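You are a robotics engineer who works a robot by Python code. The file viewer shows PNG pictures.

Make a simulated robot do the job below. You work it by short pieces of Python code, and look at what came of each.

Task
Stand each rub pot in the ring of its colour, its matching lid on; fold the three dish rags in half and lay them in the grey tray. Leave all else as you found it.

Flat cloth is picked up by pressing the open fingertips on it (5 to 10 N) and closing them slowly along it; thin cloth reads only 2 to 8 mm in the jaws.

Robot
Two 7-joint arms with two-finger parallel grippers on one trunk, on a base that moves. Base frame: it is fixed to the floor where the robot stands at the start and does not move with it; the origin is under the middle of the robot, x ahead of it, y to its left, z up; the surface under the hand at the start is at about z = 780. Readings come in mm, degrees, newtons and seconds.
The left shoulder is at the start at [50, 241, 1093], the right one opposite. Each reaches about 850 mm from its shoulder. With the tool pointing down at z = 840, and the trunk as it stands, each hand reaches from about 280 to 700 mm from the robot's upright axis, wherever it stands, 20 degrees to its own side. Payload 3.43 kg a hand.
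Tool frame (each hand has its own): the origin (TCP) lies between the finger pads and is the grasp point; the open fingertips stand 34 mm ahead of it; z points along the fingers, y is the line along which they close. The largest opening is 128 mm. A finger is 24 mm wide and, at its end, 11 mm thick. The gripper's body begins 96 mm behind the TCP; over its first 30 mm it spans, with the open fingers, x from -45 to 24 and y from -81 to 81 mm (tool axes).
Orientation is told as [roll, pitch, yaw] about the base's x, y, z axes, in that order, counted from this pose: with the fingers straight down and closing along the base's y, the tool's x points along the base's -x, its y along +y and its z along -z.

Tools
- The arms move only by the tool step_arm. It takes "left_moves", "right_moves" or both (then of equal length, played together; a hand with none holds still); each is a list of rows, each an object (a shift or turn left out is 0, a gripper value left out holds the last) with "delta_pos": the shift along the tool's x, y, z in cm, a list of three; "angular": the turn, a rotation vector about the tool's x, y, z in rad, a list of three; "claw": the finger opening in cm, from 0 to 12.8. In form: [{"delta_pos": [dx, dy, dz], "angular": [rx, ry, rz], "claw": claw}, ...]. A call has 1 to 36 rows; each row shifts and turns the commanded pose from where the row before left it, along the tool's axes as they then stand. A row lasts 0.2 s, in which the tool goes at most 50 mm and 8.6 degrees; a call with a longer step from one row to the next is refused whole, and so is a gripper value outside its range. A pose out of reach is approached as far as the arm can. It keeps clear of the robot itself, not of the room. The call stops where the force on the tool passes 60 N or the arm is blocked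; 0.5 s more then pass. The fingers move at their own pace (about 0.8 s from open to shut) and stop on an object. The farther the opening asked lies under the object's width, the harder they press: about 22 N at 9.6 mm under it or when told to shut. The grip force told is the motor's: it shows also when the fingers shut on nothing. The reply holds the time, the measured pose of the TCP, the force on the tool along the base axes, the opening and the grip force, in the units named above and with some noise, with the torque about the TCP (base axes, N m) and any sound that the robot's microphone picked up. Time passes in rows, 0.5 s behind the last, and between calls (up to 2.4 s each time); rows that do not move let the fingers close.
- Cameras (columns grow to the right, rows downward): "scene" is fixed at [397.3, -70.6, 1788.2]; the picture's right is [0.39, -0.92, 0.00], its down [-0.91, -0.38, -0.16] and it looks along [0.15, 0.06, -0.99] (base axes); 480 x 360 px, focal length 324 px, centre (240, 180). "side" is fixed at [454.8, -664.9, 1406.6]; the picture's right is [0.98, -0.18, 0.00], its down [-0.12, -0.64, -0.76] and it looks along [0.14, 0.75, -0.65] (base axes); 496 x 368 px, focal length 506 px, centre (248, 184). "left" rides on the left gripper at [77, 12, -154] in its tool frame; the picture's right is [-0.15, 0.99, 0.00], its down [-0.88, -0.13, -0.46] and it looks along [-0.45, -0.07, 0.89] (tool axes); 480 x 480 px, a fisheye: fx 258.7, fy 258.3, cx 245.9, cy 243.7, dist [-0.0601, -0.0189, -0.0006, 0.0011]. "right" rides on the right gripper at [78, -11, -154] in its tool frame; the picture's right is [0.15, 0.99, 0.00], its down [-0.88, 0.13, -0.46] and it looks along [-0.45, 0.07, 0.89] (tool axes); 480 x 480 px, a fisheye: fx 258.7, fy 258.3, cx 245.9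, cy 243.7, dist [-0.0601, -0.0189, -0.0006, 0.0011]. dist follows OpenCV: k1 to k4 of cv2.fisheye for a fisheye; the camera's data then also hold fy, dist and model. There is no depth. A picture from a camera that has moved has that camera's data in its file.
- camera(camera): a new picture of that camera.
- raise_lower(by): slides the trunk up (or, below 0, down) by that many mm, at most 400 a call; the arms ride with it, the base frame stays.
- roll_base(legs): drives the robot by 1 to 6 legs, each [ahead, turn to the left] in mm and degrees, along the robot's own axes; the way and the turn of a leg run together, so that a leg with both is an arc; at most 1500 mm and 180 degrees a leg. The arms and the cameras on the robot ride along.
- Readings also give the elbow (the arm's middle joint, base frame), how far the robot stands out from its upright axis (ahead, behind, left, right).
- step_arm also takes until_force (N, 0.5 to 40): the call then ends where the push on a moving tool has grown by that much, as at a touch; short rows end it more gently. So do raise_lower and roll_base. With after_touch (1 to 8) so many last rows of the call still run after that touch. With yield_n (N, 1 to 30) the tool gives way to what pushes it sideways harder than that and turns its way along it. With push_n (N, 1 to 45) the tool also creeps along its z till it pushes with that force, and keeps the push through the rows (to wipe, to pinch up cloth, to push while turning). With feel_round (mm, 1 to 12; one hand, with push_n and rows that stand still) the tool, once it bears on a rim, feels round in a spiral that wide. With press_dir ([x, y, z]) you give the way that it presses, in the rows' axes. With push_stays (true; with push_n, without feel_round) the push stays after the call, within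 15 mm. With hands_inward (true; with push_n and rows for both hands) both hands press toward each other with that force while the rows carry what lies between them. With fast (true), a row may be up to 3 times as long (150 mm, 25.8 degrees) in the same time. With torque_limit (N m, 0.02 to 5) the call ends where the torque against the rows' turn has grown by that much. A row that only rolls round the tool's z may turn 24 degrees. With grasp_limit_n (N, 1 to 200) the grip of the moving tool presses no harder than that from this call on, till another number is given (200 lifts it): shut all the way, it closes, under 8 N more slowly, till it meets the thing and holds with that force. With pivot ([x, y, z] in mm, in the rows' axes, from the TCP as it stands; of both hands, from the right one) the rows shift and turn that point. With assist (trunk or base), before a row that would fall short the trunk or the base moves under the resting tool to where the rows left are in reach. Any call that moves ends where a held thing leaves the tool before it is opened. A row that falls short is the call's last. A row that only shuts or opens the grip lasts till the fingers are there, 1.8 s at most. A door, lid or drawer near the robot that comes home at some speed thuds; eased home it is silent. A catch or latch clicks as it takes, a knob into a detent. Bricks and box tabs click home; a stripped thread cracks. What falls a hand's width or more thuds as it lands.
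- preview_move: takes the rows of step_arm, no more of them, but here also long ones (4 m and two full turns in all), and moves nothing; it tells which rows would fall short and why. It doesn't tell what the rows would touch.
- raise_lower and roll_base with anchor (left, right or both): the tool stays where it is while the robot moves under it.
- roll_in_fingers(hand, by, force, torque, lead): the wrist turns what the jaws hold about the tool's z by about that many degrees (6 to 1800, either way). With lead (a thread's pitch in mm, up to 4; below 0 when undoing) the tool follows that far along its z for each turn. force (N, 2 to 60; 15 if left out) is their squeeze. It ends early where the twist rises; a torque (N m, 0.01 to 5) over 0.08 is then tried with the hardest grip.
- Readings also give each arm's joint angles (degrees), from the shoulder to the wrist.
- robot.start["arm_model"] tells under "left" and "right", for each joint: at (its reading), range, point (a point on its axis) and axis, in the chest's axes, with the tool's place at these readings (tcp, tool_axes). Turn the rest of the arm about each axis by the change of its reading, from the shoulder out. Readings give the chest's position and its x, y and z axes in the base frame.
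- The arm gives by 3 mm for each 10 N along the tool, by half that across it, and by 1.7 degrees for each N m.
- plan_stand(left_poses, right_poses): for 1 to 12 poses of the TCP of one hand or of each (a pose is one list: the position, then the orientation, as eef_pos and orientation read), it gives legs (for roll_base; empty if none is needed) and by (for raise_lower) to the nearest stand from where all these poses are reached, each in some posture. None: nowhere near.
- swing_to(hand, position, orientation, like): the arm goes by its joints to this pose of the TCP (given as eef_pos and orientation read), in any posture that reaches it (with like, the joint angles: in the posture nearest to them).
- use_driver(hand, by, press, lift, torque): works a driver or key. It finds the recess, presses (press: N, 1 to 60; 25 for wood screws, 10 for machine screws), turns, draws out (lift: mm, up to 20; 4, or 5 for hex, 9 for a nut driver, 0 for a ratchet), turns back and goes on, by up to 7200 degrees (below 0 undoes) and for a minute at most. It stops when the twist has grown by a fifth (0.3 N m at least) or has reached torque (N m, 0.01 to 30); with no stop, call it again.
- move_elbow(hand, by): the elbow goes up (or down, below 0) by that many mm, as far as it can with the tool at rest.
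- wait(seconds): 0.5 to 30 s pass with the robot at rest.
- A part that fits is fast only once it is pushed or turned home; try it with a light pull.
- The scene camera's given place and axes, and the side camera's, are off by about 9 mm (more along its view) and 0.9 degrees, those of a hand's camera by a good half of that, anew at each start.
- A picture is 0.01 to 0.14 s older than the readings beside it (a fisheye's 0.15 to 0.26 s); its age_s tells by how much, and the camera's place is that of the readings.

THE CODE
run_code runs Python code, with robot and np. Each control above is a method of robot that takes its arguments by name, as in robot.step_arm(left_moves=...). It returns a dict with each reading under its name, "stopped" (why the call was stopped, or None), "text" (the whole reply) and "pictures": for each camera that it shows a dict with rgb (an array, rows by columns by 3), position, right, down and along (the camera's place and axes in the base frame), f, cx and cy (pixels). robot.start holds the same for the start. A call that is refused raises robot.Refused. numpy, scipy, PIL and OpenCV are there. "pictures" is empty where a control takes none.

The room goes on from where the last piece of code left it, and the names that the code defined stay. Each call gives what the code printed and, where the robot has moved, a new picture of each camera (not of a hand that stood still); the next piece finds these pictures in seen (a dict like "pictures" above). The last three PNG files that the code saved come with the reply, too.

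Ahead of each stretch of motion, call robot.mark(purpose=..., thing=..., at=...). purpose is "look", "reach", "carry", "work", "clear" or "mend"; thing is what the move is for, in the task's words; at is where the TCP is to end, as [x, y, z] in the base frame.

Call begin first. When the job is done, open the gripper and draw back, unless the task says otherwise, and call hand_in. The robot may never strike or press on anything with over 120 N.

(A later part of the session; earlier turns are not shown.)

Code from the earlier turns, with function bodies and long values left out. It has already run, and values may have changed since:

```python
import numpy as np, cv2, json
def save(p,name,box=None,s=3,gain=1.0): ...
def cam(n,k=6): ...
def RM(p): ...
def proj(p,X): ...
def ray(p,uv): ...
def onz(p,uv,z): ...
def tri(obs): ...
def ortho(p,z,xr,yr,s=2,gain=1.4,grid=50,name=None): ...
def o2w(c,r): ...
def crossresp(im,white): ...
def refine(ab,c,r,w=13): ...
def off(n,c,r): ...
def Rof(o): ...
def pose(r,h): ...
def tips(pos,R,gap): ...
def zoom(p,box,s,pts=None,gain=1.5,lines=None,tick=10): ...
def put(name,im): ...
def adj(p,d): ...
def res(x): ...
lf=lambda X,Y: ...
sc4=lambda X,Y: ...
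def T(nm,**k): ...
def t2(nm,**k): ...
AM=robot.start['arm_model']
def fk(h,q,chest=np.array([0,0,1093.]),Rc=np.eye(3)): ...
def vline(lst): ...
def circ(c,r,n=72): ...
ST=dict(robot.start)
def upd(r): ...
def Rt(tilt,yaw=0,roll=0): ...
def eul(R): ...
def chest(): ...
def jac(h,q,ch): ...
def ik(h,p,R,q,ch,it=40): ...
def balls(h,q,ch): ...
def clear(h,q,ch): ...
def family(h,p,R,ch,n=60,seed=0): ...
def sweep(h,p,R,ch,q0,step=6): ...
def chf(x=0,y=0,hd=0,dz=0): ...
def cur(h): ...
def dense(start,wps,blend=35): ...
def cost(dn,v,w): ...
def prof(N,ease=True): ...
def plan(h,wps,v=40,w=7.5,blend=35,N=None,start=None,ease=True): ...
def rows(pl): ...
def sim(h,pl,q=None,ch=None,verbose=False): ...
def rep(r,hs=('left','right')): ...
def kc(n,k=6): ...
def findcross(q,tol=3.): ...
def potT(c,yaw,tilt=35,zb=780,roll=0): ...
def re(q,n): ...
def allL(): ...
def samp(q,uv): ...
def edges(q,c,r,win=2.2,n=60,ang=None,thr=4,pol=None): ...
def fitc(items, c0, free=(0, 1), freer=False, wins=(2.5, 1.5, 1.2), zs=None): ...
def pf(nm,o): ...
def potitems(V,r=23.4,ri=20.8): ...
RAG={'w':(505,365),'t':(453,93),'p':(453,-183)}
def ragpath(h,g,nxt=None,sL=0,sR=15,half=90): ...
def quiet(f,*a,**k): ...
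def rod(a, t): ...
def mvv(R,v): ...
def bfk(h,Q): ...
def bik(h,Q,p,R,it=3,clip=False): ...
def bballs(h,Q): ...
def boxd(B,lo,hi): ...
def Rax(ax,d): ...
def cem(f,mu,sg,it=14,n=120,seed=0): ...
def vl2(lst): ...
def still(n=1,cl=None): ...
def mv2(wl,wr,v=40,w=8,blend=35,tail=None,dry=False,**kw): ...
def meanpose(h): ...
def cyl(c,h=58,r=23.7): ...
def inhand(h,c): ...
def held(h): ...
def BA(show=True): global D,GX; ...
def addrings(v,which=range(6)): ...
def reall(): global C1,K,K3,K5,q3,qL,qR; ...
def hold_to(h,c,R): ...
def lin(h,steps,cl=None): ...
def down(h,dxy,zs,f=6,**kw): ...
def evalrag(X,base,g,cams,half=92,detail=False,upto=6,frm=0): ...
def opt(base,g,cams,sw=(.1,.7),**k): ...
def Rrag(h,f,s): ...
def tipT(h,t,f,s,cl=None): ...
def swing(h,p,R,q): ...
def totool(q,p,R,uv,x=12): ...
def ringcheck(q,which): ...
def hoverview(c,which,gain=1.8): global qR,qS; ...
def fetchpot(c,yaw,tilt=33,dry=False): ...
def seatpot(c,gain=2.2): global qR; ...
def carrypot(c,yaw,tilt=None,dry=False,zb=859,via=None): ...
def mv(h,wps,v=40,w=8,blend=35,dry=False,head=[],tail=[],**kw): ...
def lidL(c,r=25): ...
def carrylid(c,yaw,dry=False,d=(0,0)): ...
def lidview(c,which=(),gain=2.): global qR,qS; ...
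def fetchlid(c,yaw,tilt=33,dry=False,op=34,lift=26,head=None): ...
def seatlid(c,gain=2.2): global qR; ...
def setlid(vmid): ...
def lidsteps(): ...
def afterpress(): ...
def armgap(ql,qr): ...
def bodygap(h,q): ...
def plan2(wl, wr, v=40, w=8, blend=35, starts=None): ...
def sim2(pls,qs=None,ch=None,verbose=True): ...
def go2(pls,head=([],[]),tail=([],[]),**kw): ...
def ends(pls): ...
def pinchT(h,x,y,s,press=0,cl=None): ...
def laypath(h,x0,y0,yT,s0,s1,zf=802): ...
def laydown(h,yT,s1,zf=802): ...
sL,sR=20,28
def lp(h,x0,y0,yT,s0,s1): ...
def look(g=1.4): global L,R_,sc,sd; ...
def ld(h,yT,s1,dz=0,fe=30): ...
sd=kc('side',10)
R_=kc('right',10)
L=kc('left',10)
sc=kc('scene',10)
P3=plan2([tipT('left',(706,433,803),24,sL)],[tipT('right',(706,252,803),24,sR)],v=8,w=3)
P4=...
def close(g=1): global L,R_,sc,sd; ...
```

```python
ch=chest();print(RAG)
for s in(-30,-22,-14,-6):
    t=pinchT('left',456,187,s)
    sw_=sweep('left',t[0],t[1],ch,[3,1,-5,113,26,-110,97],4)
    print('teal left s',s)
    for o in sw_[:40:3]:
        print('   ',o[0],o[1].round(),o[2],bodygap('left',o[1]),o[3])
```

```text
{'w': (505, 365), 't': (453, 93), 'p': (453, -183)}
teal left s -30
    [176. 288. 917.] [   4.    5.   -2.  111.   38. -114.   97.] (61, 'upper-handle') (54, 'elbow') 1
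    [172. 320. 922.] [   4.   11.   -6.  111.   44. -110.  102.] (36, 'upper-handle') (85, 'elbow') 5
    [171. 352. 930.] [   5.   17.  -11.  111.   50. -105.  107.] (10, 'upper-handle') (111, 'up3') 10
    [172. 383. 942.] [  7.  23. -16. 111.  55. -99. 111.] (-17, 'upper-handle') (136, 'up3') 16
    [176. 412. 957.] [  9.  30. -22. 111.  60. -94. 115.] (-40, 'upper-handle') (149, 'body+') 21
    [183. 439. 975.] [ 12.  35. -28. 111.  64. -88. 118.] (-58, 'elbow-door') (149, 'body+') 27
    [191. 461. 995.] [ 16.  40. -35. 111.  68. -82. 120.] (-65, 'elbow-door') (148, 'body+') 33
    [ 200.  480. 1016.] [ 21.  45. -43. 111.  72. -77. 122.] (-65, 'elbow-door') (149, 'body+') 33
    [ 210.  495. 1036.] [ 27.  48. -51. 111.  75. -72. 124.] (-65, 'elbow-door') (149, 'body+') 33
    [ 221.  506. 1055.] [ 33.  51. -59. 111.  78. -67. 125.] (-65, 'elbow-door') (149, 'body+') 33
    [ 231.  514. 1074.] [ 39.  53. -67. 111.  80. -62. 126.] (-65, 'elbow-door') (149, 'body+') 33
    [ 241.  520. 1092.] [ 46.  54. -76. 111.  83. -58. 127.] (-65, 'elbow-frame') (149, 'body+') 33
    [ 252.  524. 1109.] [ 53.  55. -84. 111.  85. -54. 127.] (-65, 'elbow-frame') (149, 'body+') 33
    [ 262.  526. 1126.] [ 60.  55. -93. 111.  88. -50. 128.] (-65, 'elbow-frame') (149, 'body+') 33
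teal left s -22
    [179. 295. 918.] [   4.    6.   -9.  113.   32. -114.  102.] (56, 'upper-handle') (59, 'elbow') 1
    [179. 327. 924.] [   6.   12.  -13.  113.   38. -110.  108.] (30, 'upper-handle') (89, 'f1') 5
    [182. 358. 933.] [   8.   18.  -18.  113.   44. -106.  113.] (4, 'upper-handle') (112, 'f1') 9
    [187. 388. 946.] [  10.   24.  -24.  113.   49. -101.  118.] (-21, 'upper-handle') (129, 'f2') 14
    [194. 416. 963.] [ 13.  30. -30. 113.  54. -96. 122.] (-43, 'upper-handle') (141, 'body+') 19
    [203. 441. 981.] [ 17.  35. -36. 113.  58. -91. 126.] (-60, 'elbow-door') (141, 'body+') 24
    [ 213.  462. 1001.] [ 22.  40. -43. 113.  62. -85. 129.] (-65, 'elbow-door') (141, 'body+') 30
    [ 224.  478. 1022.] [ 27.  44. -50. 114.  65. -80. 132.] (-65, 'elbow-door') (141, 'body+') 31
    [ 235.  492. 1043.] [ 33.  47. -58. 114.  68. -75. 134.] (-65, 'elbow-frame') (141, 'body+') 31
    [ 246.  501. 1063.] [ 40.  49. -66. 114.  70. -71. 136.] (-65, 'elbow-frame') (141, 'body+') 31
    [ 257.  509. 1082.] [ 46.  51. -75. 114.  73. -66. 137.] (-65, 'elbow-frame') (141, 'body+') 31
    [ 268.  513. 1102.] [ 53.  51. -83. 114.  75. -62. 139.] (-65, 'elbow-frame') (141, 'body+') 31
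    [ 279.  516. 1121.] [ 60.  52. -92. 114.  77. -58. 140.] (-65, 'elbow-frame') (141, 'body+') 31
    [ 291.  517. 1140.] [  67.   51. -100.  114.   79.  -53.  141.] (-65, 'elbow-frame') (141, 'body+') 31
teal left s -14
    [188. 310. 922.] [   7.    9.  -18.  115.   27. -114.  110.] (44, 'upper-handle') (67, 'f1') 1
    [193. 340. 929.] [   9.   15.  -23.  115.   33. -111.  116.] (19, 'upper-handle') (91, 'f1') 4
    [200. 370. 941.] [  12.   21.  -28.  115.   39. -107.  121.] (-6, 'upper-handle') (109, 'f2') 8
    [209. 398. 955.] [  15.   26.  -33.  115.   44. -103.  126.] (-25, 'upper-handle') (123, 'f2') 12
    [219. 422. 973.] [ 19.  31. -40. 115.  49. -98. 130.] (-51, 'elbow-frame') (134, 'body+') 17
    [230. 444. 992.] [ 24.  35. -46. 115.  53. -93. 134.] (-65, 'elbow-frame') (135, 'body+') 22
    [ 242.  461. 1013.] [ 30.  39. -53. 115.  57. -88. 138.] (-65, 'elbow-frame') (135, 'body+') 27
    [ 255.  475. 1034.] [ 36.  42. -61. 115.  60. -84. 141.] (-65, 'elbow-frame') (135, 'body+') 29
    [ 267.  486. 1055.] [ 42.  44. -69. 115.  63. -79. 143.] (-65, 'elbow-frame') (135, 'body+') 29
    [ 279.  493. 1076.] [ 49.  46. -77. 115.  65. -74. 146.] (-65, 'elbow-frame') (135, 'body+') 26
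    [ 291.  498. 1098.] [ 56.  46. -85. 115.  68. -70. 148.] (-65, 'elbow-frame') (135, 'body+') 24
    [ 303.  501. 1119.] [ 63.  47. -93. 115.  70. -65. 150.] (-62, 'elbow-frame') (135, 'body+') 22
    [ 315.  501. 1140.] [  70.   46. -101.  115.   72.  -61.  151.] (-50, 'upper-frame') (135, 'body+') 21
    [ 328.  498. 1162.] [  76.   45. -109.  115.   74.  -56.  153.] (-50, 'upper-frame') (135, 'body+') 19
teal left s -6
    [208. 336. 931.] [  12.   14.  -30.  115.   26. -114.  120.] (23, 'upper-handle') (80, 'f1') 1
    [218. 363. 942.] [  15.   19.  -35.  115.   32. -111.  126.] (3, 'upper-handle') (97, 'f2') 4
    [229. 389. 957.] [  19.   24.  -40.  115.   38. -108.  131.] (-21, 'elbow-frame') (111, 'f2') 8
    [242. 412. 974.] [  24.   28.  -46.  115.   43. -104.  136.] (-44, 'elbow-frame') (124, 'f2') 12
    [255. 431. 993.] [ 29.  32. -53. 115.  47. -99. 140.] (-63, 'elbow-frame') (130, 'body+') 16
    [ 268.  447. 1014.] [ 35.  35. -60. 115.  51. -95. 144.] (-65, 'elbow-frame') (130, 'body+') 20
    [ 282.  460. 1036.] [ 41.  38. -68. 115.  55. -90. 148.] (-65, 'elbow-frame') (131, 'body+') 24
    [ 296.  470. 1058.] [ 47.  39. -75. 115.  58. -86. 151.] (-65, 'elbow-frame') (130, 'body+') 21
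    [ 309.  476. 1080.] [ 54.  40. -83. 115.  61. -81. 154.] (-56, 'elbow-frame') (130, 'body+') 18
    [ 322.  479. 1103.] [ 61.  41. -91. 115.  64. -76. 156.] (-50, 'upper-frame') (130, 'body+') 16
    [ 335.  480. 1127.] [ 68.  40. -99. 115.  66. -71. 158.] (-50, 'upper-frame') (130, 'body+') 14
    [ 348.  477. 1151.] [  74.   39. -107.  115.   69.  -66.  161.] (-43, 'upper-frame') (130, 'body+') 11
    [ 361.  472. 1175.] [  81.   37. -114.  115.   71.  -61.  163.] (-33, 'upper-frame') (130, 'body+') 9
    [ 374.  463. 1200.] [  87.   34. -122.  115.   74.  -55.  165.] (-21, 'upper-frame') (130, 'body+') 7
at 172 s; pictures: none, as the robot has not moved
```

```python
def arc(b,d,t):
    x,y,h=b;a=np.radians(h);tt=np.radians(t)
    if abs(t)<1e-6:return (x+d*np.cos(a),y+d*np.sin(a),h)
    r=d/tt;return (x+r*(np.sin(a+tt)-np.sin(a)),y-r*(np.cos(a+tt)-np.cos(a)),h+t)
def chb(b): return chf(b[0],b[1],b[2],131.5)
def simq(pls,qs,ch):
    ql,qr=qs;res=dict(cl=(999,''),cr=(999,''),jl=999,jr=999,bl=999,br=999,ar=999,e=0)
    lo,hi=np.array(AM['left']['range']).T
    for (p,R,_),(p2,R2,_) in zip(pls[0][1],pls[1][1]):
        ql,e1=ik('left',p,R,ql,ch);qr,e2=ik('right',p2,R2,qr,ch)
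        res['cl']=min(res['cl'],clear('left',ql,ch));res['cr']=min(res['cr'],clear('right',qr,ch))
        res['jl']=min(res['jl'],round(min((ql-lo).min(),(hi-ql).min())));res['jr']=min(res['jr'],round(min((qr-lo).min(),(hi-qr).min())))
        res['bl']=min(res['bl'],bodygap('left',ql)[0]);res['br']=min(res['br'],bodygap('right',qr)[0]);res['ar']=min(res['ar'],armgap(ql,qr)[0]);res['e']=max(res['e'],round(e1+e2))
    return (ql,qr),res
def st_(qs,ch):
    o=[]
    for h,q in zip(('left','right'),qs):
        P_,R=fk(h,q,*ch);o.append((P_[7],R))
    return o
def show(n,qs,res,ch): print('  ',n,'L',np.round(qs[0]).astype(int),fk('left',qs[0],*ch)[0][3].round(),'R',np.round(qs[1]).astype(int),fk('right',qs[1],*ch)[0][3].round(),res)
B0=tuple(ST['robot x, y, heading']);Q0=(np.array(ST['left_joint angles']),np.array(ST['right_joint angles']))
MID={'t':((457,187),(450,2)),'p':((454,-90),(453,-274))}
def chain(g,d,t,s0,s1,B=None,Q=None,fw=None,verbose=True,dz=5):
    B=B or B0;Q=Q or Q0;Bp=arc(B,-d,t);ch=chb(Bp);(xl,yl),(xr,yr)=MID[g]
    W=lambda h,x,y,s:[tipT(h,(x+5,y+10,850),6,s),pinchT(h,x,y+s/5,s)]
    pl=plan2(W('left',xl,yl,s0[0]),W('right',xr,yr,s0[1]),starts=st_(Q,ch));qs,res=simq(pl,Q,ch);show('pinch',qs,res,ch)
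    W=lambda h,x,y,s:[tipT(h,(x+6,y+s/5,855),12,s),tipT(h,(x+25,y+s/5+10,935),25,s)]
    pl=plan2(W('left',xl,yl,s0[0]),W('right',xr,yr,s0[1]),starts=ends(pl));qs,res=simq(pl,qs,ch);show('lift ',qs,res,ch)
    Bt=arc(Bp,*(fw or (d,-t)));ch=chb(Bt);st=st_(qs,ch);print('   stand',np.round(Bp),np.round(Bt),'tips',[(p+34*R[:,2]).round() for p,R in st])
    W=lambda h,y,s:[tipT(h,(745,y,955),40,s),tipT(h,(832,y,928),45,s)]+ld(h,y,s,dz)
    pl=plan2(W('left',433,s1[0]),W('right',253,s1[1]),starts=st);qs,res=simq(pl,qs,ch);show('lay  ',qs,res,ch)
    return Bt,qs
for d,t,s0 in((130,0,(0,12)),(170,0,(0,12)),(170,0,(10,20)),(210,0,(10,20)),(170,-10,(10,20))):
    print(d,t,s0);chain('t',d,t,s0,(10,22))
```

```text
130 0 (0, 12)
   pinch L [  25  -20   -1   84  -19 -110   83] [170. 156. 968.] R [  71   30  -97   96 -107   63  -12] [ 378. -332. 1130.] {'cl': (85, 'elbow-handle'), 'cr': (118, 'body-table'), 'jl': 0, 'jr': 31, 'bl': -22, 'br': 140, 'ar': 12, 'e': 1}
   lift  L [  23  -21   -6  115  -19 -114   78] [162. 146. 967.] R [  85   33  -95  121 -124   78   10] [ 390. -340. 1201.] {'cl': (128, 'body-table'), 'cr': (127, 'body-table'), 'jl': 1, 'jr': 23, 'bl': -36, 'br': 158, 'ar': 12, 'e': 0}
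   stand [  6. -11.  10.] [134.  12.  10.] tips [array([610., 220., 935.]), array([603.,  37., 935.])]
   lay   L [ 31  -3  13  78  -8 -76  70] [316. 277. 968.] R [  69   -5  -98   55 -133   47   -7] [ 498. -119. 1114.] {'cl': (39, 'wrist-shelf'), 'cr': (43, 'wrist-shelf'), 'jl': 2, 'jr': 15, 'bl': -26, 'br': 103, 'ar': 12, 'e': 0}
170 0 (0, 12)
   pinch L [  33  -18    1   73  -17 -106   84] [164. 163. 988.] R [  71   27  -96   86 -102   64  -19] [ 344. -321. 1130.] {'cl': (91, 'elbow-handle'), 'cr': (118, 'body-table'), 'jl': 3, 'jr': 31, 'bl': 6, 'br': 140, 'ar': 12, 'e': 0}
   lift  L [  29  -20   -3  106  -17 -111   79] [148. 150. 980.] R [  86   31  -95  113 -122   74    4] [ 353. -341. 1203.] {'cl': (128, 'body-table'), 'cr': (127, 'body-table'), 'jl': 3, 'jr': 31, 'bl': -11, 'br': 183, 'ar': 12, 'e': 0}
   stand [-34. -18.  10.] [134.  12.  10.] tips [array([649., 227., 935.]), array([642.,  44., 935.])]
   lay   L [ 31  -2  12  78  -7 -76  71] [315. 280. 968.] R [  69   -5  -98   55 -133   46   -7] [ 498. -119. 1114.] {'cl': (39, 'wrist-shelf'), 'cr': (42, 'wrist-shelf'), 'jl': 4, 'jr': 15, 'bl': -5, 'br': 103, 'ar': 12, 'e': 0}
170 0 (10, 20)
   pinch L [  32  -20   -5   70  -24 -105   89] [163. 154. 989.] R [  69   32  -94   89 -100   56  -24] [ 333. -350. 1125.] {'cl': (92, 'elbow-handle'), 'cr': (109, 'box-table'), 'jl': 3, 'jr': 32, 'bl': 2, 'br': 141, 'ar': 17, 'e': 0}
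   lift  L [  28  -20  -11  104  -27 -109   84] [144. 146. 978.] R [  82   38  -93  116 -124   65    0] [ 338. -375. 1190.] {'cl': (128, 'body-table'), 'cr': (120, 'box-table'), 'jl': 3, 'jr': 28, 'bl': -15, 'br': 189, 'ar': 17, 'e': 0}
   stand [-34. -18.  10.] [134.  12.  10.] tips [array([649., 229., 935.]), array([642.,  46., 935.])]
   lay   L [ 31  -2  11  78  -7 -76  71] [314. 282. 968.] R [  69   -5  -97   55 -133   47   -8] [ 497. -120. 1112.] {'cl': (40, 'wrist-shelf'), 'cr': (42, 'wrist-shelf'), 'jl': 4, 'jr': 15, 'bl': -9, 'br': 103, 'ar': 17, 'e': 0}
210 0 (10, 20)
   pinch L [  42  -19   -2   56  -23 -100   91] [ 158.  159. 1018.] R [ 69  28 -92  78 -95  57 -32] [ 300. -333. 1123.] {'cl': (91, 'body-frame'), 'cr': (109, 'box-table'), 'jl': 4, 'jr': 32, 'bl': 26, 'br': 140, 'ar': 17, 'e': 0}
   lift  L [  34  -20   -8   95  -25 -105   85] [130. 147. 995.] R [  83   35  -93  107 -120   62   -6] [ 305. -369. 1192.] {'cl': (128, 'body-table'), 'cr': (120, 'box-table'), 'jl': 3, 'jr': 37, 'bl': 8, 'br': 185, 'ar': 17, 'e': 0}
   stand [-73. -25.  10.] [134.  12.  10.] tips [array([689., 235., 935.]), array([682.,  52., 935.])]
   lay   L [ 31  -2  11  78  -7 -76  71] [314. 283. 968.] R [  69   -5  -97   55 -133   47   -7] [ 498. -119. 1113.] {'cl': (39, 'wrist-shelf'), 'cr': (43, 'wrist-shelf'), 'jl': 4, 'jr': 15, 'bl': 11, 'br': 103, 'ar': 17, 'e': 0}
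170 -10 (10, 20)
   pinch L [  27  -15    0   82  -25 -110   88] [168. 157. 967.] R [ 69  20 -94  78 -96  59 -33] [ 293. -330. 1117.] {'cl': (112, 'elbow-handle'), 'cr': (109, 'box-table'), 'jl': 1, 'jr': 31, 'bl': -5, 'br': 140, 'ar': 17, 'e': 0}
   lift  L [  25  -16   -6  113  -28 -113   85] [158. 153. 962.] R [  83   27  -93  107 -120   62   -8] [ 298. -368. 1190.] {'cl': (128, 'body-table'), 'cr': (120, 'box-table'), 'jl': 2, 'jr': 37, 'bl': -17, 'br': 165, 'ar': 17, 'e': 0}
   stand [-35.  -3.   0.] [134.  12.  10.] tips [array([608., 301., 935.]), array([633., 119., 935.])]
   lay   L [ 31  -2  11  78  -6 -76  72] [314. 284. 967.] R [  69   -5  -97   55 -133   47   -7] [ 498. -119. 1113.] {'cl': (40, 'wrist-shelf'), 'cr': (43, 'wrist-shelf'), 'jl': 3, 'jr': 15, 'bl': -7, 'br': 103, 'ar': 17, 'e': 0}
at 172 s; pictures: none, as the robot has not moved
```

```python
for d,t,s0 in((160,-15,(0,12)),(160,-22,(5,15)),(190,-15,(5,15)),(190,-22,(10,20)),(190,-30,(10,20))):
    print(d,t,s0);chain('t',d,t,s0,(12,22))
```

```text
160 -15 (0, 12)
   pinch L [  24  -19   16   93  -25 -111   78] [174. 135. 962.] R [ 71   9 -96  72 -99  66 -31] [ 292. -296. 1124.] {'cl': (119, 'body-table'), 'cr': (118, 'body-table'), 'jl': 0, 'jr': 30, 'bl': -20, 'br': 138, 'ar': 12, 'e': 4}
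   lift  L [  24  -21   10  122  -25 -115   73] [170. 121. 966.] R [  87   16  -95  102 -118   69   -6] [ 299. -334. 1205.] {'cl': (128, 'body-table'), 'cr': (127, 'body-table'), 'jl': 0, 'jr': 34, 'bl': -34, 'br': 143, 'ar': 12, 'e': 0}
   stand [-26.   5.  -5.] [134.  12.  10.] tips [array([574., 329., 935.]), array([615., 151., 935.])]
   lay   L [ 31  -7  16  78 -14 -75  68] [321. 257. 971.] R [  70   -5  -99   55 -132   46   -7] [ 499. -119. 1116.] {'cl': (39, 'wrist-shelf'), 'cr': (43, 'wrist-shelf'), 'jl': 2, 'jr': 14, 'bl': -22, 'br': 104, 'ar': 11, 'e': 0}
160 -22 (5, 15)
   pinch L [  21  -20   20   99  -32 -110   77] [175. 118. 957.] R [ 70   3 -95  65 -96  65 -40] [ 261. -286. 1119.] {'cl': (119, 'body-table'), 'cr': (116, 'box-table'), 'jl': 0, 'jr': 26, 'bl': -31, 'br': 122, 'ar': 10, 'e': 2}
   lift  L [  21  -22   12  128  -34 -114   71] [171. 105. 962.] R [  86   12  -95   97 -116   64  -13] [ 265. -337. 1199.] {'cl': (129, 'body-table'), 'cr': (126, 'body-table'), 'jl': 1, 'jr': 27, 'bl': -44, 'br': 127, 'ar': 10, 'e': 0}
   stand [-25.  15. -12.] [134.  12.  10.] tips [array([535., 372., 935.]), array([597., 200., 935.])]
   lay   L [ 32  -9  19  78 -15 -74  66] [324. 249. 973.] R [  70   -5  -99   55 -132   46   -7] [ 499. -119. 1116.] {'cl': (39, 'wrist-shelf'), 'cr': (43, 'wrist-shelf'), 'jl': 2, 'jr': 15, 'bl': -31, 'br': 104, 'ar': 9, 'e': 0}
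190 -15 (5, 15)
   pinch L [  28  -12    8   84  -21 -110   87] [169. 163. 965.] R [ 71   8 -94  64 -95  64 -40] [ 263. -287. 1121.] {'cl': (119, 'body-table'), 'cr': (116, 'box-table'), 'jl': 0, 'jr': 31, 'bl': 9, 'br': 134, 'ar': 10, 'e': 0}
   lift  L [  26  -13    2  115  -22 -114   83] [160. 157. 962.] R [  86   17  -95   96 -116   64  -13] [ 268. -338. 1201.] {'cl': (129, 'body-table'), 'cr': (126, 'body-table'), 'jl': 1, 'jr': 32, 'bl': -4, 'br': 139, 'ar': 10, 'e': 0}
   stand [-55.   4.  -5.] [134.  12.  10.] tips [array([603., 339., 935.]), array([643., 160., 935.])]
   lay   L [ 30  -2  10  78  -9 -76  74] [312. 282. 966.] R [  70   -5  -99   55 -132   46   -6] [ 499. -119. 1117.] {'cl': (39, 'wrist-shelf'), 'cr': (43, 'wrist-shelf'), 'jl': 3, 'jr': 14, 'bl': 6, 'br': 104, 'ar': 10, 'e': 0}
190 -22 (10, 20)
   pinch L [  25  -14   12   90  -29 -111   85] [170. 144. 958.] R [ 69   1 -92  56 -91  63 -51] [ 230. -277. 1113.] {'cl': (119, 'body-table'), 'cr': (109, 'box-table'), 'jl': 0, 'jr': 24, 'bl': -3, 'br': 117, 'ar': 16, 'e': 1}
   lift  L [  24  -14    5  120  -32 -114   81] [164. 138. 957.] R [  84   13  -93   91 -112   58  -23] [ 231. -343. 1190.] {'cl': (128, 'body-table'), 'cr': (120, 'box-table'), 'jl': 1, 'jr': 26, 'bl': -15, 'br': 123, 'ar': 17, 'e': 0}
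   stand [-55.  15. -12.] [134.  12.  10.] tips [array([563., 383., 935.]), array([625., 211., 935.])]
   lay   L [ 31  -4  13  78 -11 -75  71] [316. 270. 968.] R [  70   -5  -98   55 -132   46   -7] [ 499. -119. 1116.] {'cl': (40, 'wrist-shelf'), 'cr': (43, 'wrist-shelf'), 'jl': 3, 'jr': 15, 'bl': -5, 'br': 104, 'ar': 14, 'e': 0}
190 -30 (10, 20)
   pinch L [  22  -16   22   98  -34 -111   80] [173. 122. 953.] R [ 69 -11 -91  42 -89  66 -61] [ 201. -237. 1114.] {'cl': (119, 'body-table'), 'cr': (109, 'box-table'), 'jl': 0, 'jr': 12, 'bl': -14, 'br': 91, 'ar': 16, 'e': 1}
   lift  L [  22  -17   14  127  -38 -114   75] [169. 113. 956.] R [  83    4  -93   84 -108   56  -31] [ 200. -325. 1188.] {'cl': (128, 'body-table'), 'cr': (120, 'box-table'), 'jl': 1, 'jr': 15, 'bl': -27, 'br': 98, 'ar': 17, 'e': 0}
   stand [-53.  28. -20.] [134.  12.  10.] tips [array([512., 427., 935.]), array([597., 265., 935.])]
   lay   L [ 31  -8  17  78 -14 -74  67] [322. 254. 972.] R [  70   -6  -99   55 -132   46   -6] [ 499. -118. 1118.] {'cl': (40, 'wrist-shelf'), 'cr': (43, 'wrist-shelf'), 'jl': 3, 'jr': 15, 'bl': -18, 'br': 104, 'ar': 11, 'e': 0}
at 172 s; pictures: none, as the robot has not moved
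```

```python
def pickq(h,t,ch,q0,ey):
    sw_=sweep(h,t[0],t[1],ch,q0,3)
    return min(sw_,key=lambda o:abs((ch[1].T@(o[0]-ch[0]))[1]-ey)+(1000 if o[0][2]>ch[0][2]-60 else 0))[1]
def chain2(g,d,t,s0,s1,ey,B=None,Q=None,fw=None,dz=5,xl_=30,fl=30):
    B=B or B0;Q=Q or Q0;Bp=arc(B,-d,t);ch=chb(Bp);(xl,yl),(xr,yr)=MID[g]
    W=lambda h,x,y,s:[tipT(h,(x+5,y+10,850),6,s),pinchT(h,x,y+s/5,s)]
    pl=plan2(W('left',xl,yl,s0[0]),W('right',xr,yr,s0[1]),starts=st_(Q,ch));qs,res=simq(pl,Q,ch)
    qs=(pickq('left',pl[0][1][-1],ch,qs[0],ey),qs[1]);show('pinch',qs,{k:res[k] for k in('cr','jr','br')},ch)
    W=lambda h,x,y,s:[tipT(h,(x+8,y+s/5,850),fl*.5,s),tipT(h,(x+xl_,y+s/5+10,930),fl,s)]
    pl=plan2(W('left',xl,yl,s0[0]),W('right',xr,yr,s0[1]),starts=ends(pl));qs,res=simq(pl,qs,ch);show('lift ',qs,res,ch)
    Bt=arc(Bp,*(fw or (d,-t)));ch=chb(Bt);st=st_(qs,ch);print('   stand',np.round(Bp),np.round(Bt),'tips',[(p+34*R[:,2]).round() for p,R in st])
    W=lambda h,y,s:[tipT(h,(745,y,950),42,s),tipT(h,(832,y,925),45,s)]+ld(h,y,s,dz)
    pl=plan2(W('left',433,s1[0]),W('right',253,s1[1]),starts=st);qs,res=simq(pl,qs,ch);show('lay  ',qs,res,ch)
    return Bt,qs
for d,t,s0,ey in((130,0,(0,14),240),(130,0,(0,14),270),(170,0,(5,18),240),(170,0,(5,18),270),(170,-6,(5,18),260),(200,0,(8,20),250)):
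    print(d,t,s0,ey);chain2('t',d,t,s0,(12,24),ey)
```

```text
130 0 (0, 14) 240
   pinch L [  29    1  -24   84   13 -111  106] [179. 261. 963.] R [  70   32  -97   97 -106   61  -12] [ 375. -339. 1129.] {'cr': (117, 'body-table'), 'jr': 31, 'br': 140}
   lift  L [  26    6  -23  118    9 -110  108] [156. 286. 953.] R [  83   34  -97  124 -133   77   13] [ 386. -347. 1190.] {'cl': (51, 'elbow-handle'), 'cr': (125, 'body-table'), 'jl': 3, 'jr': 20, 'bl': 52, 'br': 142, 'ar': 19, 'e': 0}
   stand [  6. -11.  10.] [134.  12.  10.] tips [array([615., 220., 930.]), array([608.,  37., 930.])]
   lay   L [ 31  17 -15  78  10 -75  94] [293. 373. 979.] R [  69   -4  -97   57 -133   45   -7] [ 500. -128. 1111.] {'cl': (-13, 'elbow-frame'), 'cr': (49, 'wrist-shelf'), 'jl': 6, 'jr': 16, 'bl': 70, 'br': 106, 'ar': 19, 'e': 0}
130 0 (0, 14) 270
   pinch L [  33    8  -33   84   24 -108  114] [187. 296. 975.] R [  70   32  -97   97 -106   61  -12] [ 375. -339. 1129.] {'cr': (117, 'body-table'), 'jr': 31, 'br': 140}
   lift  L [  30   15  -30  118   18 -108  119] [165. 332. 971.] R [  83   34  -97  124 -133   77   13] [ 386. -347. 1190.] {'cl': (1, 'elbow-handle'), 'cr': (125, 'body-table'), 'jl': 6, 'jr': 20, 'bl': 82, 'br': 142, 'ar': 19, 'e': 0}
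   stand [  6. -11.  10.] [134.  12.  10.] tips [array([615., 220., 930.]), array([608.,  37., 930.])]
   lay   L [ 34  24 -25  78  17 -74 101] [292. 405. 996.] R [  69   -4  -97   57 -133   45   -7] [ 500. -128. 1111.] {'cl': (-51, 'elbow-frame'), 'cr': (49, 'wrist-shelf'), 'jl': 8, 'jr': 16, 'bl': 108, 'br': 106, 'ar': 19, 'e': 0}
170 0 (5, 18) 240
   pinch L [  39    1  -32   72   16 -106  109] [178. 262. 993.] R [  69   31  -95   89 -101   58  -22] [ 336. -343. 1126.] {'cr': (112, 'box-table'), 'jr': 32, 'br': 141}
   lift  L [  34    9  -31  109   10 -107  115] [150. 299. 979.] R [  82   36  -95  117 -132   68    5] [ 341. -366. 1186.] {'cl': (30, 'elbow-handle'), 'cr': (122, 'box-table'), 'jl': 7, 'jr': 27, 'bl': 71, 'br': 178, 'ar': 20, 'e': 0}
   stand [-34. -18.  10.] [134.  12.  10.] tips [array([654., 228., 930.]), array([647.,  45., 930.])]
   lay   L [ 33  22 -21  78  15 -74  99] [292. 394. 989.] R [  68   -4  -96   57 -134   45   -8] [ 499. -128. 1109.] {'cl': (-35, 'elbow-frame'), 'cr': (49, 'wrist-shelf'), 'jl': 9, 'jr': 16, 'bl': 93, 'br': 105, 'ar': 20, 'e': 0}
170 0 (5, 18) 270
   pinch L [  44    8  -43   72   29 -103  117] [ 189.  295. 1011.] R [  69   31  -95   89 -101   58  -22] [ 336. -343. 1126.] {'cr': (112, 'box-table'), 'jr': 32, 'br': 141}
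   lift  L [  41   18  -40  109   21 -104  126] [ 162.  347. 1007.] R [  82   36  -95  117 -132   68    5] [ 341. -366. 1186.] {'cl': (-21, 'elbow-handle'), 'cr': (122, 'box-table'), 'jl': 10, 'jr': 27, 'bl': 99, 'br': 178, 'ar': 20, 'e': 0}
   stand [-34. -18.  10.] [134.  12.  10.] tips [array([654., 228., 930.]), array([647.,  45., 930.])]
   lay   L [ 37  30 -35  78  23 -71 108] [ 293.  430. 1015.] R [  68   -4  -96   57 -134   45   -8] [ 499. -128. 1109.] {'cl': (-65, 'elbow-frame'), 'cr': (49, 'wrist-shelf'), 'jl': 12, 'jr': 16, 'bl': 132, 'br': 105, 'ar': 20, 'e': 0}
170 -6 (5, 18) 260
   pinch L [  34    6  -27   79   15 -109  111] [185. 270. 979.] R [ 70  24 -94  82 -99  59 -28] [ 312. -332. 1122.] {'cr': (112, 'box-table'), 'jr': 32, 'br': 140}
   lift  L [  30   12  -26  114    9 -110  116] [162. 304. 970.] R [  83   30  -95  112 -130   65    0] [ 316. -364. 1187.] {'cl': (27, 'elbow-handle'), 'cr': (122, 'box-table'), 'jl': 4, 'jr': 32, 'bl': 77, 'br': 175, 'ar': 20, 'e': 0}
   stand [-35.  -9.   4.] [134.  12.  10.] tips [array([631., 272., 930.]), array([643.,  90., 930.])]
   lay   L [ 32  21 -20  78  14 -75  98] [292. 391. 988.] R [  68   -4  -97   57 -134   45   -8] [ 499. -128. 1110.] {'cl': (-34, 'elbow-frame'), 'cr': (49, 'wrist-shelf'), 'jl': 7, 'jr': 16, 'bl': 100, 'br': 105, 'ar': 20, 'e': 0}
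200 0 (8, 20) 250
   pinch L [  50    4  -47   61   29 -100  116] [ 184.  276. 1034.] R [ 69  29 -93  81 -96  57 -30] [ 309. -338. 1123.] {'cr': (109, 'box-table'), 'jr': 32, 'br': 141}
   lift  L [  46   17  -44  101   21 -102  127] [ 153.  339. 1025.] R [  82   36  -94  111 -130   63   -1] [ 312. -372. 1185.] {'cl': (-13, 'elbow-handle'), 'cr': (119, 'box-table'), 'jl': 13, 'jr': 33, 'bl': 101, 'br': 187, 'ar': 20, 'e': 0}
   stand [-63. -23.  10.] [134.  12.  10.] tips [array([684., 233., 930.]), array([677.,  51., 930.])]
   lay   L [ 39  31 -38  78  25 -71 110] [ 294.  437. 1022.] R [  68   -4  -96   57 -134   45   -8] [ 499. -128. 1108.] {'cl': (-65, 'elbow-frame'), 'cr': (49, 'wrist-shelf'), 'jl': 15, 'jr': 16, 'bl': 135, 'br': 105, 'ar': 21, 'e': 0}
at 172 s; pictures: none, as the robot has not moved
```

```python
import time
t0=time.time()
for b in((134,-45,14),(134,-80,15),(120,-60,8)):
    for g in 'tp':
        opt(b,g,(90,-90),sw=(.2 if g=='t' else .4,.7))
print(time.time()-t0)
```

```text
(134, -45, 14) (90, -90) t 8.6 [ 29.2  40.3  39.7  18.6 -21.3  29.    0.3  18.1   8.5   0.9] {'left': {'room': 22, 'body': 99, 'jm': -6, 'ext': 49, 'err': 0}, 'leftq': array([   9.,   16.,  -13.,  108.,   42., -110.,  103.]), 'right': {'room': 37, 'body': 48, 'jm': -1, 'ext': 36, 'err': 0}, 'rightq': array([  71.,   34., -109.,  121., -126.,   57.,   20.]), 'arms': 44}
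(134, -45, 14) (90, -90) p 16.5 [ 25.4  32.   36.1  17.1 -25.3  51.9   0.4  30.1   8.3   0.9] {'left': {'room': 25, 'body': -1, 'jm': -1, 'ext': 48, 'err': 0}, 'leftq': array([ 15.,  -3., -48., 100.,  30., -96., 132.]), 'right': {'room': 36, 'body': 104, 'jm': -2, 'ext': 42, 'err': 1}, 'rightq': array([  66.,   95., -115.,  122.,  -81.,   30.,  -69.]), 'arms': 48}
(134, -80, 15) (90, -90) t 4.9 [ 26.9  41.7  43.2  21.3 -12.2  13.7   0.3  25.1  11.8   0.9] {'left': {'room': 26, 'body': 122, 'jm': -5, 'ext': 39, 'err': 0}, 'leftq': array([  14.,   23.,  -21.,  109.,   41., -109.,  108.]), 'right': {'room': 33, 'body': 62, 'jm': 0, 'ext': 36, 'err': 0}, 'rightq': array([  67.,   35., -108.,  119., -131.,   51.,   22.]), 'arms': 99}
(134, -80, 15) (90, -90) p 7.7 [ 20.8  32.1  39.4  20.9 -26.2  22.3   0.4  32.4  18.9   0.8] {'left': {'room': 22, 'body': 18, 'jm': -1, 'ext': 24, 'err': 0}, 'leftq': array([ 15.,   1., -45., 103.,  34., -96., 129.]), 'right': {'room': 30, 'body': 85, 'jm': -1, 'ext': 30, 'err': 1}, 'rightq': array([  49.,   92., -101.,  124.,  -84.,   25.,  -63.]), 'arms': 168}
(120, -60, 8) (90, -90) t 21.3 [ 31.9  40.9  50.2  27.8 -10.7  28.8   0.2  24.6  18.2   0.8] {'left': {'room': 28, 'body': 111, 'jm': -9, 'ext': 67, 'err': 0}, 'leftq': array([   7.,   19.,  -12.,  114.,   33., -113.,  107.]), 'right': {'room': 68, 'body': 66, 'jm': -8, 'ext': 22, 'err': 3}, 'rightq': array([  54.,   32.,  -90.,  114., -126.,   61.,    1.]), 'arms': 73}
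(120, -60, 8) (90, -90) p 28.4 [ 29.   30.1  50.8  27.6 -25.1  31.1   0.3  20.9  21.7   0.8] {'left': {'room': 14, 'body': -7, 'jm': 0, 'ext': 63, 'err': 0}, 'leftq': array([   9.,   -4.,  -36.,  104.,   24., -100.,  126.]), 'right': {'room': 44, 'body': 70, 'jm': -7, 'ext': 23, 'err': 2}, 'rightq': array([  56.,   81.,  -95.,  123., -103.,   45.,  -41.]), 'arms': 105}
8.656257152557373
at 172 s; pictures: none, as the robot has not moved
```

```python
def chain3(g,d,t,s0,s1,B=None,Q=None,fw=None,dz=5,xl_=45,fl=32,ey=None):
    B=B or B0;Q=Q or Q0;Bp=arc(B,-d,t);ch=chb(Bp);(xl,yl),(xr,yr)=MID[g]
    W=lambda h,x,y,s:[tipT(h,(x+15,y+25,835),10,s),pinchT(h,x,y+s/5,s,-7)]
    pl=plan2(W('left',xl,yl,s0[0]),W('right',xr,yr,s0[1]),starts=st_(Q,ch));qs,res=simq(pl,Q,ch)
    if ey:qs=(pickq('left',pl[0][1][-1],ch,qs[0],ey),qs[1])
    show('pinch',qs,res,ch);print('        ey',(ch[1].T@(fk('left',qs[0],*ch)[0][3]-ch[0])).round())
    W=lambda h,x,y,s:[tipT(h,(x+10,y+s/5+4,850),fl*.5,s),tipT(h,(x+xl_,y+s/5+30,925),fl,s)]
    pl=plan2(W('left',xl,yl,s0[0]),W('right',xr,yr,s0[1]),starts=ends(pl));qs,res=simq(pl,qs,ch);show('lift ',qs,res,ch)
    Bt=arc(Bp,*(fw or (d,-t)));ch=chb(Bt);st=st_(qs,ch);print('   stand',np.round(Bp),np.round(Bt),'tips',[(p+34*R[:,2]).round() for p,R in st])
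    W=lambda h,y,s:[tipT(h,(765,y,945),43,s),tipT(h,(835,y,925),45,s)]+ld(h,y,s,dz)
    pl=plan2(W('left',433,s1[0]),W('right',253,s1[1]),starts=st);qs,res=simq(pl,qs,ch);show('lay  ',qs,res,ch)
    return Bt,qs
for d,t,s0,ey in((180,-8,(0,20),None),(180,-8,(0,20),215),(200,-10,(0,20),None),(200,-10,(0,20),215),(200,-10,(-8,15),None),(220,-12,(3,22),None)):
    print(d,t,s0,ey);chain3('t',d,t,s0,(12,27),ey=ey)
```

```text
180 -8 (0, 20) None
   pinch L [  30  -15    6   80  -17 -109   85] [169. 165. 976.] R [ 70  22 -93  78 -95  59 -33] [ 294. -332. 1123.] {'cl': (109, 'elbow-handle'), 'cr': (116, 'box-table'), 'jl': 5, 'jr': 31, 'bl': 6, 'br': 140, 'ar': 29, 'e': 0}
        ey [ 220.  165. -249.]
   lift  L [  24  -14    4  113  -13 -103   79] [138. 165. 957.] R [  82   25  -96  105 -131   60   -3] [ 303. -349. 1180.] {'cl': (132, 'body-table'), 'cr': (125, 'box-table'), 'jl': 5, 'jr': 33, 'bl': -15, 'br': 170, 'ar': 40, 'e': 0}
   stand [-45.  -7.   2.] [134.  12.  10.] tips [array([644., 310., 925.]), array([663., 130., 925.])]
   lay   L [ 30  -2  10  78  -9 -76  73] [312. 281. 966.] R [  68   -1  -96   59 -134   41   -8] [ 502. -140. 1106.] {'cl': (45, 'wrist-shelf'), 'cr': (51, 'wrist-shelf'), 'jl': 10, 'jr': 18, 'bl': -4, 'br': 109, 'ar': 32, 'e': 0}
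180 -8 (0, 20) 215
   pinch L [  30   -5   -6   80   -2 -111   95] [171. 213. 969.] R [ 70  22 -93  78 -95  59 -33] [ 294. -332. 1123.] {'cl': (109, 'elbow-handle'), 'cr': (116, 'box-table'), 'jl': 5, 'jr': 31, 'bl': 6, 'br': 140, 'ar': 29, 'e': 0}
        ey [ 224.  212. -256.]
   lift  L [  24   -1   -5  113   -1 -105   93] [140. 232. 949.] R [  82   25  -96  105 -131   60   -3] [ 303. -349. 1180.] {'cl': (103, 'elbow-handle'), 'cr': (125, 'box-table'), 'jl': 4, 'jr': 33, 'bl': 29, 'br': 170, 'ar': 40, 'e': 0}
   stand [-45.  -7.   2.] [134.  12.  10.] tips [array([644., 310., 925.]), array([663., 130., 925.])]
   lay   L [ 29   8  -2  78   1 -76  84] [300. 327. 967.] R [  68   -1  -96   59 -134   41   -8] [ 502. -140. 1106.] {'cl': (41, 'elbow-frame'), 'cr': (51, 'wrist-shelf'), 'jl': 12, 'jr': 18, 'bl': 43, 'br': 109, 'ar': 32, 'e': 0}
200 -10 (0, 20) None
   pinch L [  33  -13    8   77  -16 -108   85] [167. 168. 982.] R [ 70  16 -92  70 -93  60 -39] [ 270. -315. 1121.] {'cl': (114, 'elbow-handle'), 'cr': (116, 'box-table'), 'jl': 6, 'jr': 31, 'bl': 18, 'br': 139, 'ar': 29, 'e': 0}
        ey [ 232.  174. -243.]
   lift  L [  26  -13    6  110  -13 -102   80] [134. 168. 961.] R [  82   22  -96   98 -128   57   -8] [ 277. -342. 1182.] {'cl': (132, 'body-table'), 'cr': (125, 'box-table'), 'jl': 7, 'jr': 36, 'bl': -4, 'br': 158, 'ar': 40, 'e': 0}
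   stand [-65.  -6.   0.] [134.  12.  10.] tips [array([654., 330., 925.]), array([678., 150., 925.])]
   lay   L [ 30  -2  10  78  -9 -76  74] [312. 281. 966.] R [  68   -1  -96   59 -134   41   -8] [ 502. -140. 1107.] {'cl': (43, 'wrist-shelf'), 'cr': (51, 'wrist-shelf'), 'jl': 11, 'jr': 18, 'bl': 6, 'br': 109, 'ar': 32, 'e': 0}
200 -10 (0, 20) 215
   pinch L [  33   -5   -3   77   -3 -110   94] [168. 208. 975.] R [ 70  16 -92  70 -93  60 -39] [ 270. -315. 1121.] {'cl': (114, 'elbow-handle'), 'cr': (116, 'box-table'), 'jl': 6, 'jr': 31, 'bl': 18, 'br': 139, 'ar': 29, 'e': 0}
        ey [ 234.  214. -249.]
   lift  L [  25   -2   -2  110   -2 -104   91] [135. 225. 953.] R [  82   22  -96   98 -128   57   -8] [ 277. -342. 1182.] {'cl': (108, 'elbow-handle'), 'cr': (125, 'box-table'), 'jl': 5, 'jr': 36, 'bl': 32, 'br': 158, 'ar': 40, 'e': 0}
   stand [-65.  -6.   0.] [134.  12.  10.] tips [array([654., 330., 925.]), array([678., 150., 925.])]
   lay   L [ 29   7  -1  78   0 -76  83] [301. 322. 966.] R [  68   -1  -96   59 -134   41   -8] [ 502. -140. 1107.] {'cl': (43, 'wrist-shelf'), 'cr': (51, 'wrist-shelf'), 'jl': 13, 'jr': 18, 'bl': 45, 'br': 109, 'ar': 32, 'e': 0}
200 -10 (-8, 15) None
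   pinch L [  34  -12   13   77  -10 -109   82] [170. 176. 982.] R [ 71  13 -93  68 -95  64 -36] [ 275. -298. 1126.] {'cl': (112, 'elbow-handle'), 'cr': (123, 'box-table'), 'jl': 5, 'jr': 30, 'bl': 24, 'br': 138, 'ar': 28, 'e': 0}
        ey [ 235.  181. -243.]
   lift  L [  27  -13   13  110   -4 -104   75] [141. 171. 964.] R [  84   18  -97   97 -128   63   -5] [ 284. -323. 1191.] {'cl': (132, 'body-table'), 'cr': (130, 'body-table'), 'jl': 6, 'jr': 36, 'bl': 1, 'br': 152, 'ar': 48, 'e': 0}
   stand [-65.  -6.   0.] [134.  12.  10.] tips [array([654., 328., 925.]), array([678., 149., 925.])]
   lay   L [ 30  -3  11  78 -10 -76  73] [314. 276. 967.] R [  69   -2  -97   59 -133   41   -8] [ 503. -139. 1109.] {'cl': (43, 'wrist-shelf'), 'cr': (51, 'wrist-shelf'), 'jl': 11, 'jr': 18, 'bl': 11, 'br': 110, 'ar': 32, 'e': 0}
220 -12 (3, 22) None
   pinch L [  36  -12    8   73  -18 -107   87] [164. 168. 989.] R [ 70  12 -90  60 -89  61 -48] [ 243. -299. 1117.] {'cl': (119, 'elbow-handle'), 'cr': (113, 'box-table'), 'jl': 8, 'jr': 31, 'bl': 28, 'br': 139, 'ar': 29, 'e': 0}
        ey [ 243.  180. -235.]
   lift  L [  27  -12    6  107  -16 -101   82] [128. 169. 964.] R [  82   19  -95   92 -124   53  -15] [ 249. -340. 1179.] {'cl': (133, 'body-table'), 'cr': (122, 'box-table'), 'jl': 8, 'jr': 36, 'bl': 5, 'br': 147, 'ar': 39, 'e': 0}
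   stand [-85.  -3.  -2.] [134.  12.  10.] tips [array([662., 350., 925.]), array([693., 171., 925.])]
   lay   L [ 30  -2   9  78  -8 -76  74] [312. 283. 966.] R [  68   -1  -96   59 -134   41   -8] [ 502. -140. 1106.] {'cl': (42, 'wrist-shelf'), 'cr': (51, 'wrist-shelf'), 'jl': 12, 'jr': 19, 'bl': 14, 'br': 109, 'ar': 32, 'e': 0}
at 172 s; pictures: none, as the robot has not moved
```

```python
print(onz(sc,[(0,359),(120,359),(240,359),(360,359),(479,359)],0).round())
put('a.png',zoom(sc,(0,150,480,360),4,gain=1.5,tick=0))
put('b.png',cv2.resize(np.hstack([np.clip(L['rgb']*2.,0,255).astype(np.uint8),np.clip(R_['rgb']*2.,0,255).astype(np.uint8)]),None,fx=1.8,fy=1.8,interpolation=cv2.INTER_CUBIC))
S0=robot.start['pictures'];print(S0.keys())
put('c.png',cv2.resize(np.hstack([np.clip(S0[k]['rgb']*1.5,0,255).astype(np.uint8) for k in('left','right')]),None,fx=1.8,fy=1.8,interpolation=cv2.INTER_CUBIC))
print(robot.start['text'][:1500])
```

```text
[[ -697.   849.     0.]
 [ -459.   267.     0.]
 [ -223.  -312.     0.]
 [   12.  -887.     0.]
 [  244. -1454.     0.]]
dict_keys(['scene', 'right', 'left', 'side'])
time: 0.0
left_eef_pos: [514.5, 128.8, 974.8]
left_orientation: [-0.1, 0.0, 0.1]
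left_force: [0.0, 0.0, 0.0]
left_moment: [0.0, 0.0, 0.0]
left_finger_gap: 127.8
left_gripper_force: 0.0
left_joint angles: [104.2, 26.3, -89.9, 80.3, 101.6, -98.2, 55.0]
left_elbow: [328.0, 360.0, 1163.0]
right_eef_pos: [341.9, -147.2, 941.4]
right_orientation: [0.1, 0.2, -0.1]
right_force: [0.0, 0.0, 0.0]
right_moment: [0.0, 0.0, 0.0]
right_finger_gap: 127.8
right_gripper_force: 0.1
right_joint angles: [97.9, 43.2, -81.0, 124.7, -76.8, 98.3, -96.9]
right_elbow: [287.0, -439.0, 1129.0]
trunk travel left (down, up): [-264.0, 137.0]
robot x, y, heading: [2.5, 2.3, -0.0]
stands out: [560.0, 280.0, 420.0, 500.0]
chest position: [0.0, 0.0, 1093.0]
chest axes: [[1.0, 0.0, 0.0], [0.0, 1.0, 0.0], [0.0, 0.0, 1.0]]
at 172 s; pictures: a.png, b.png, c.png
```

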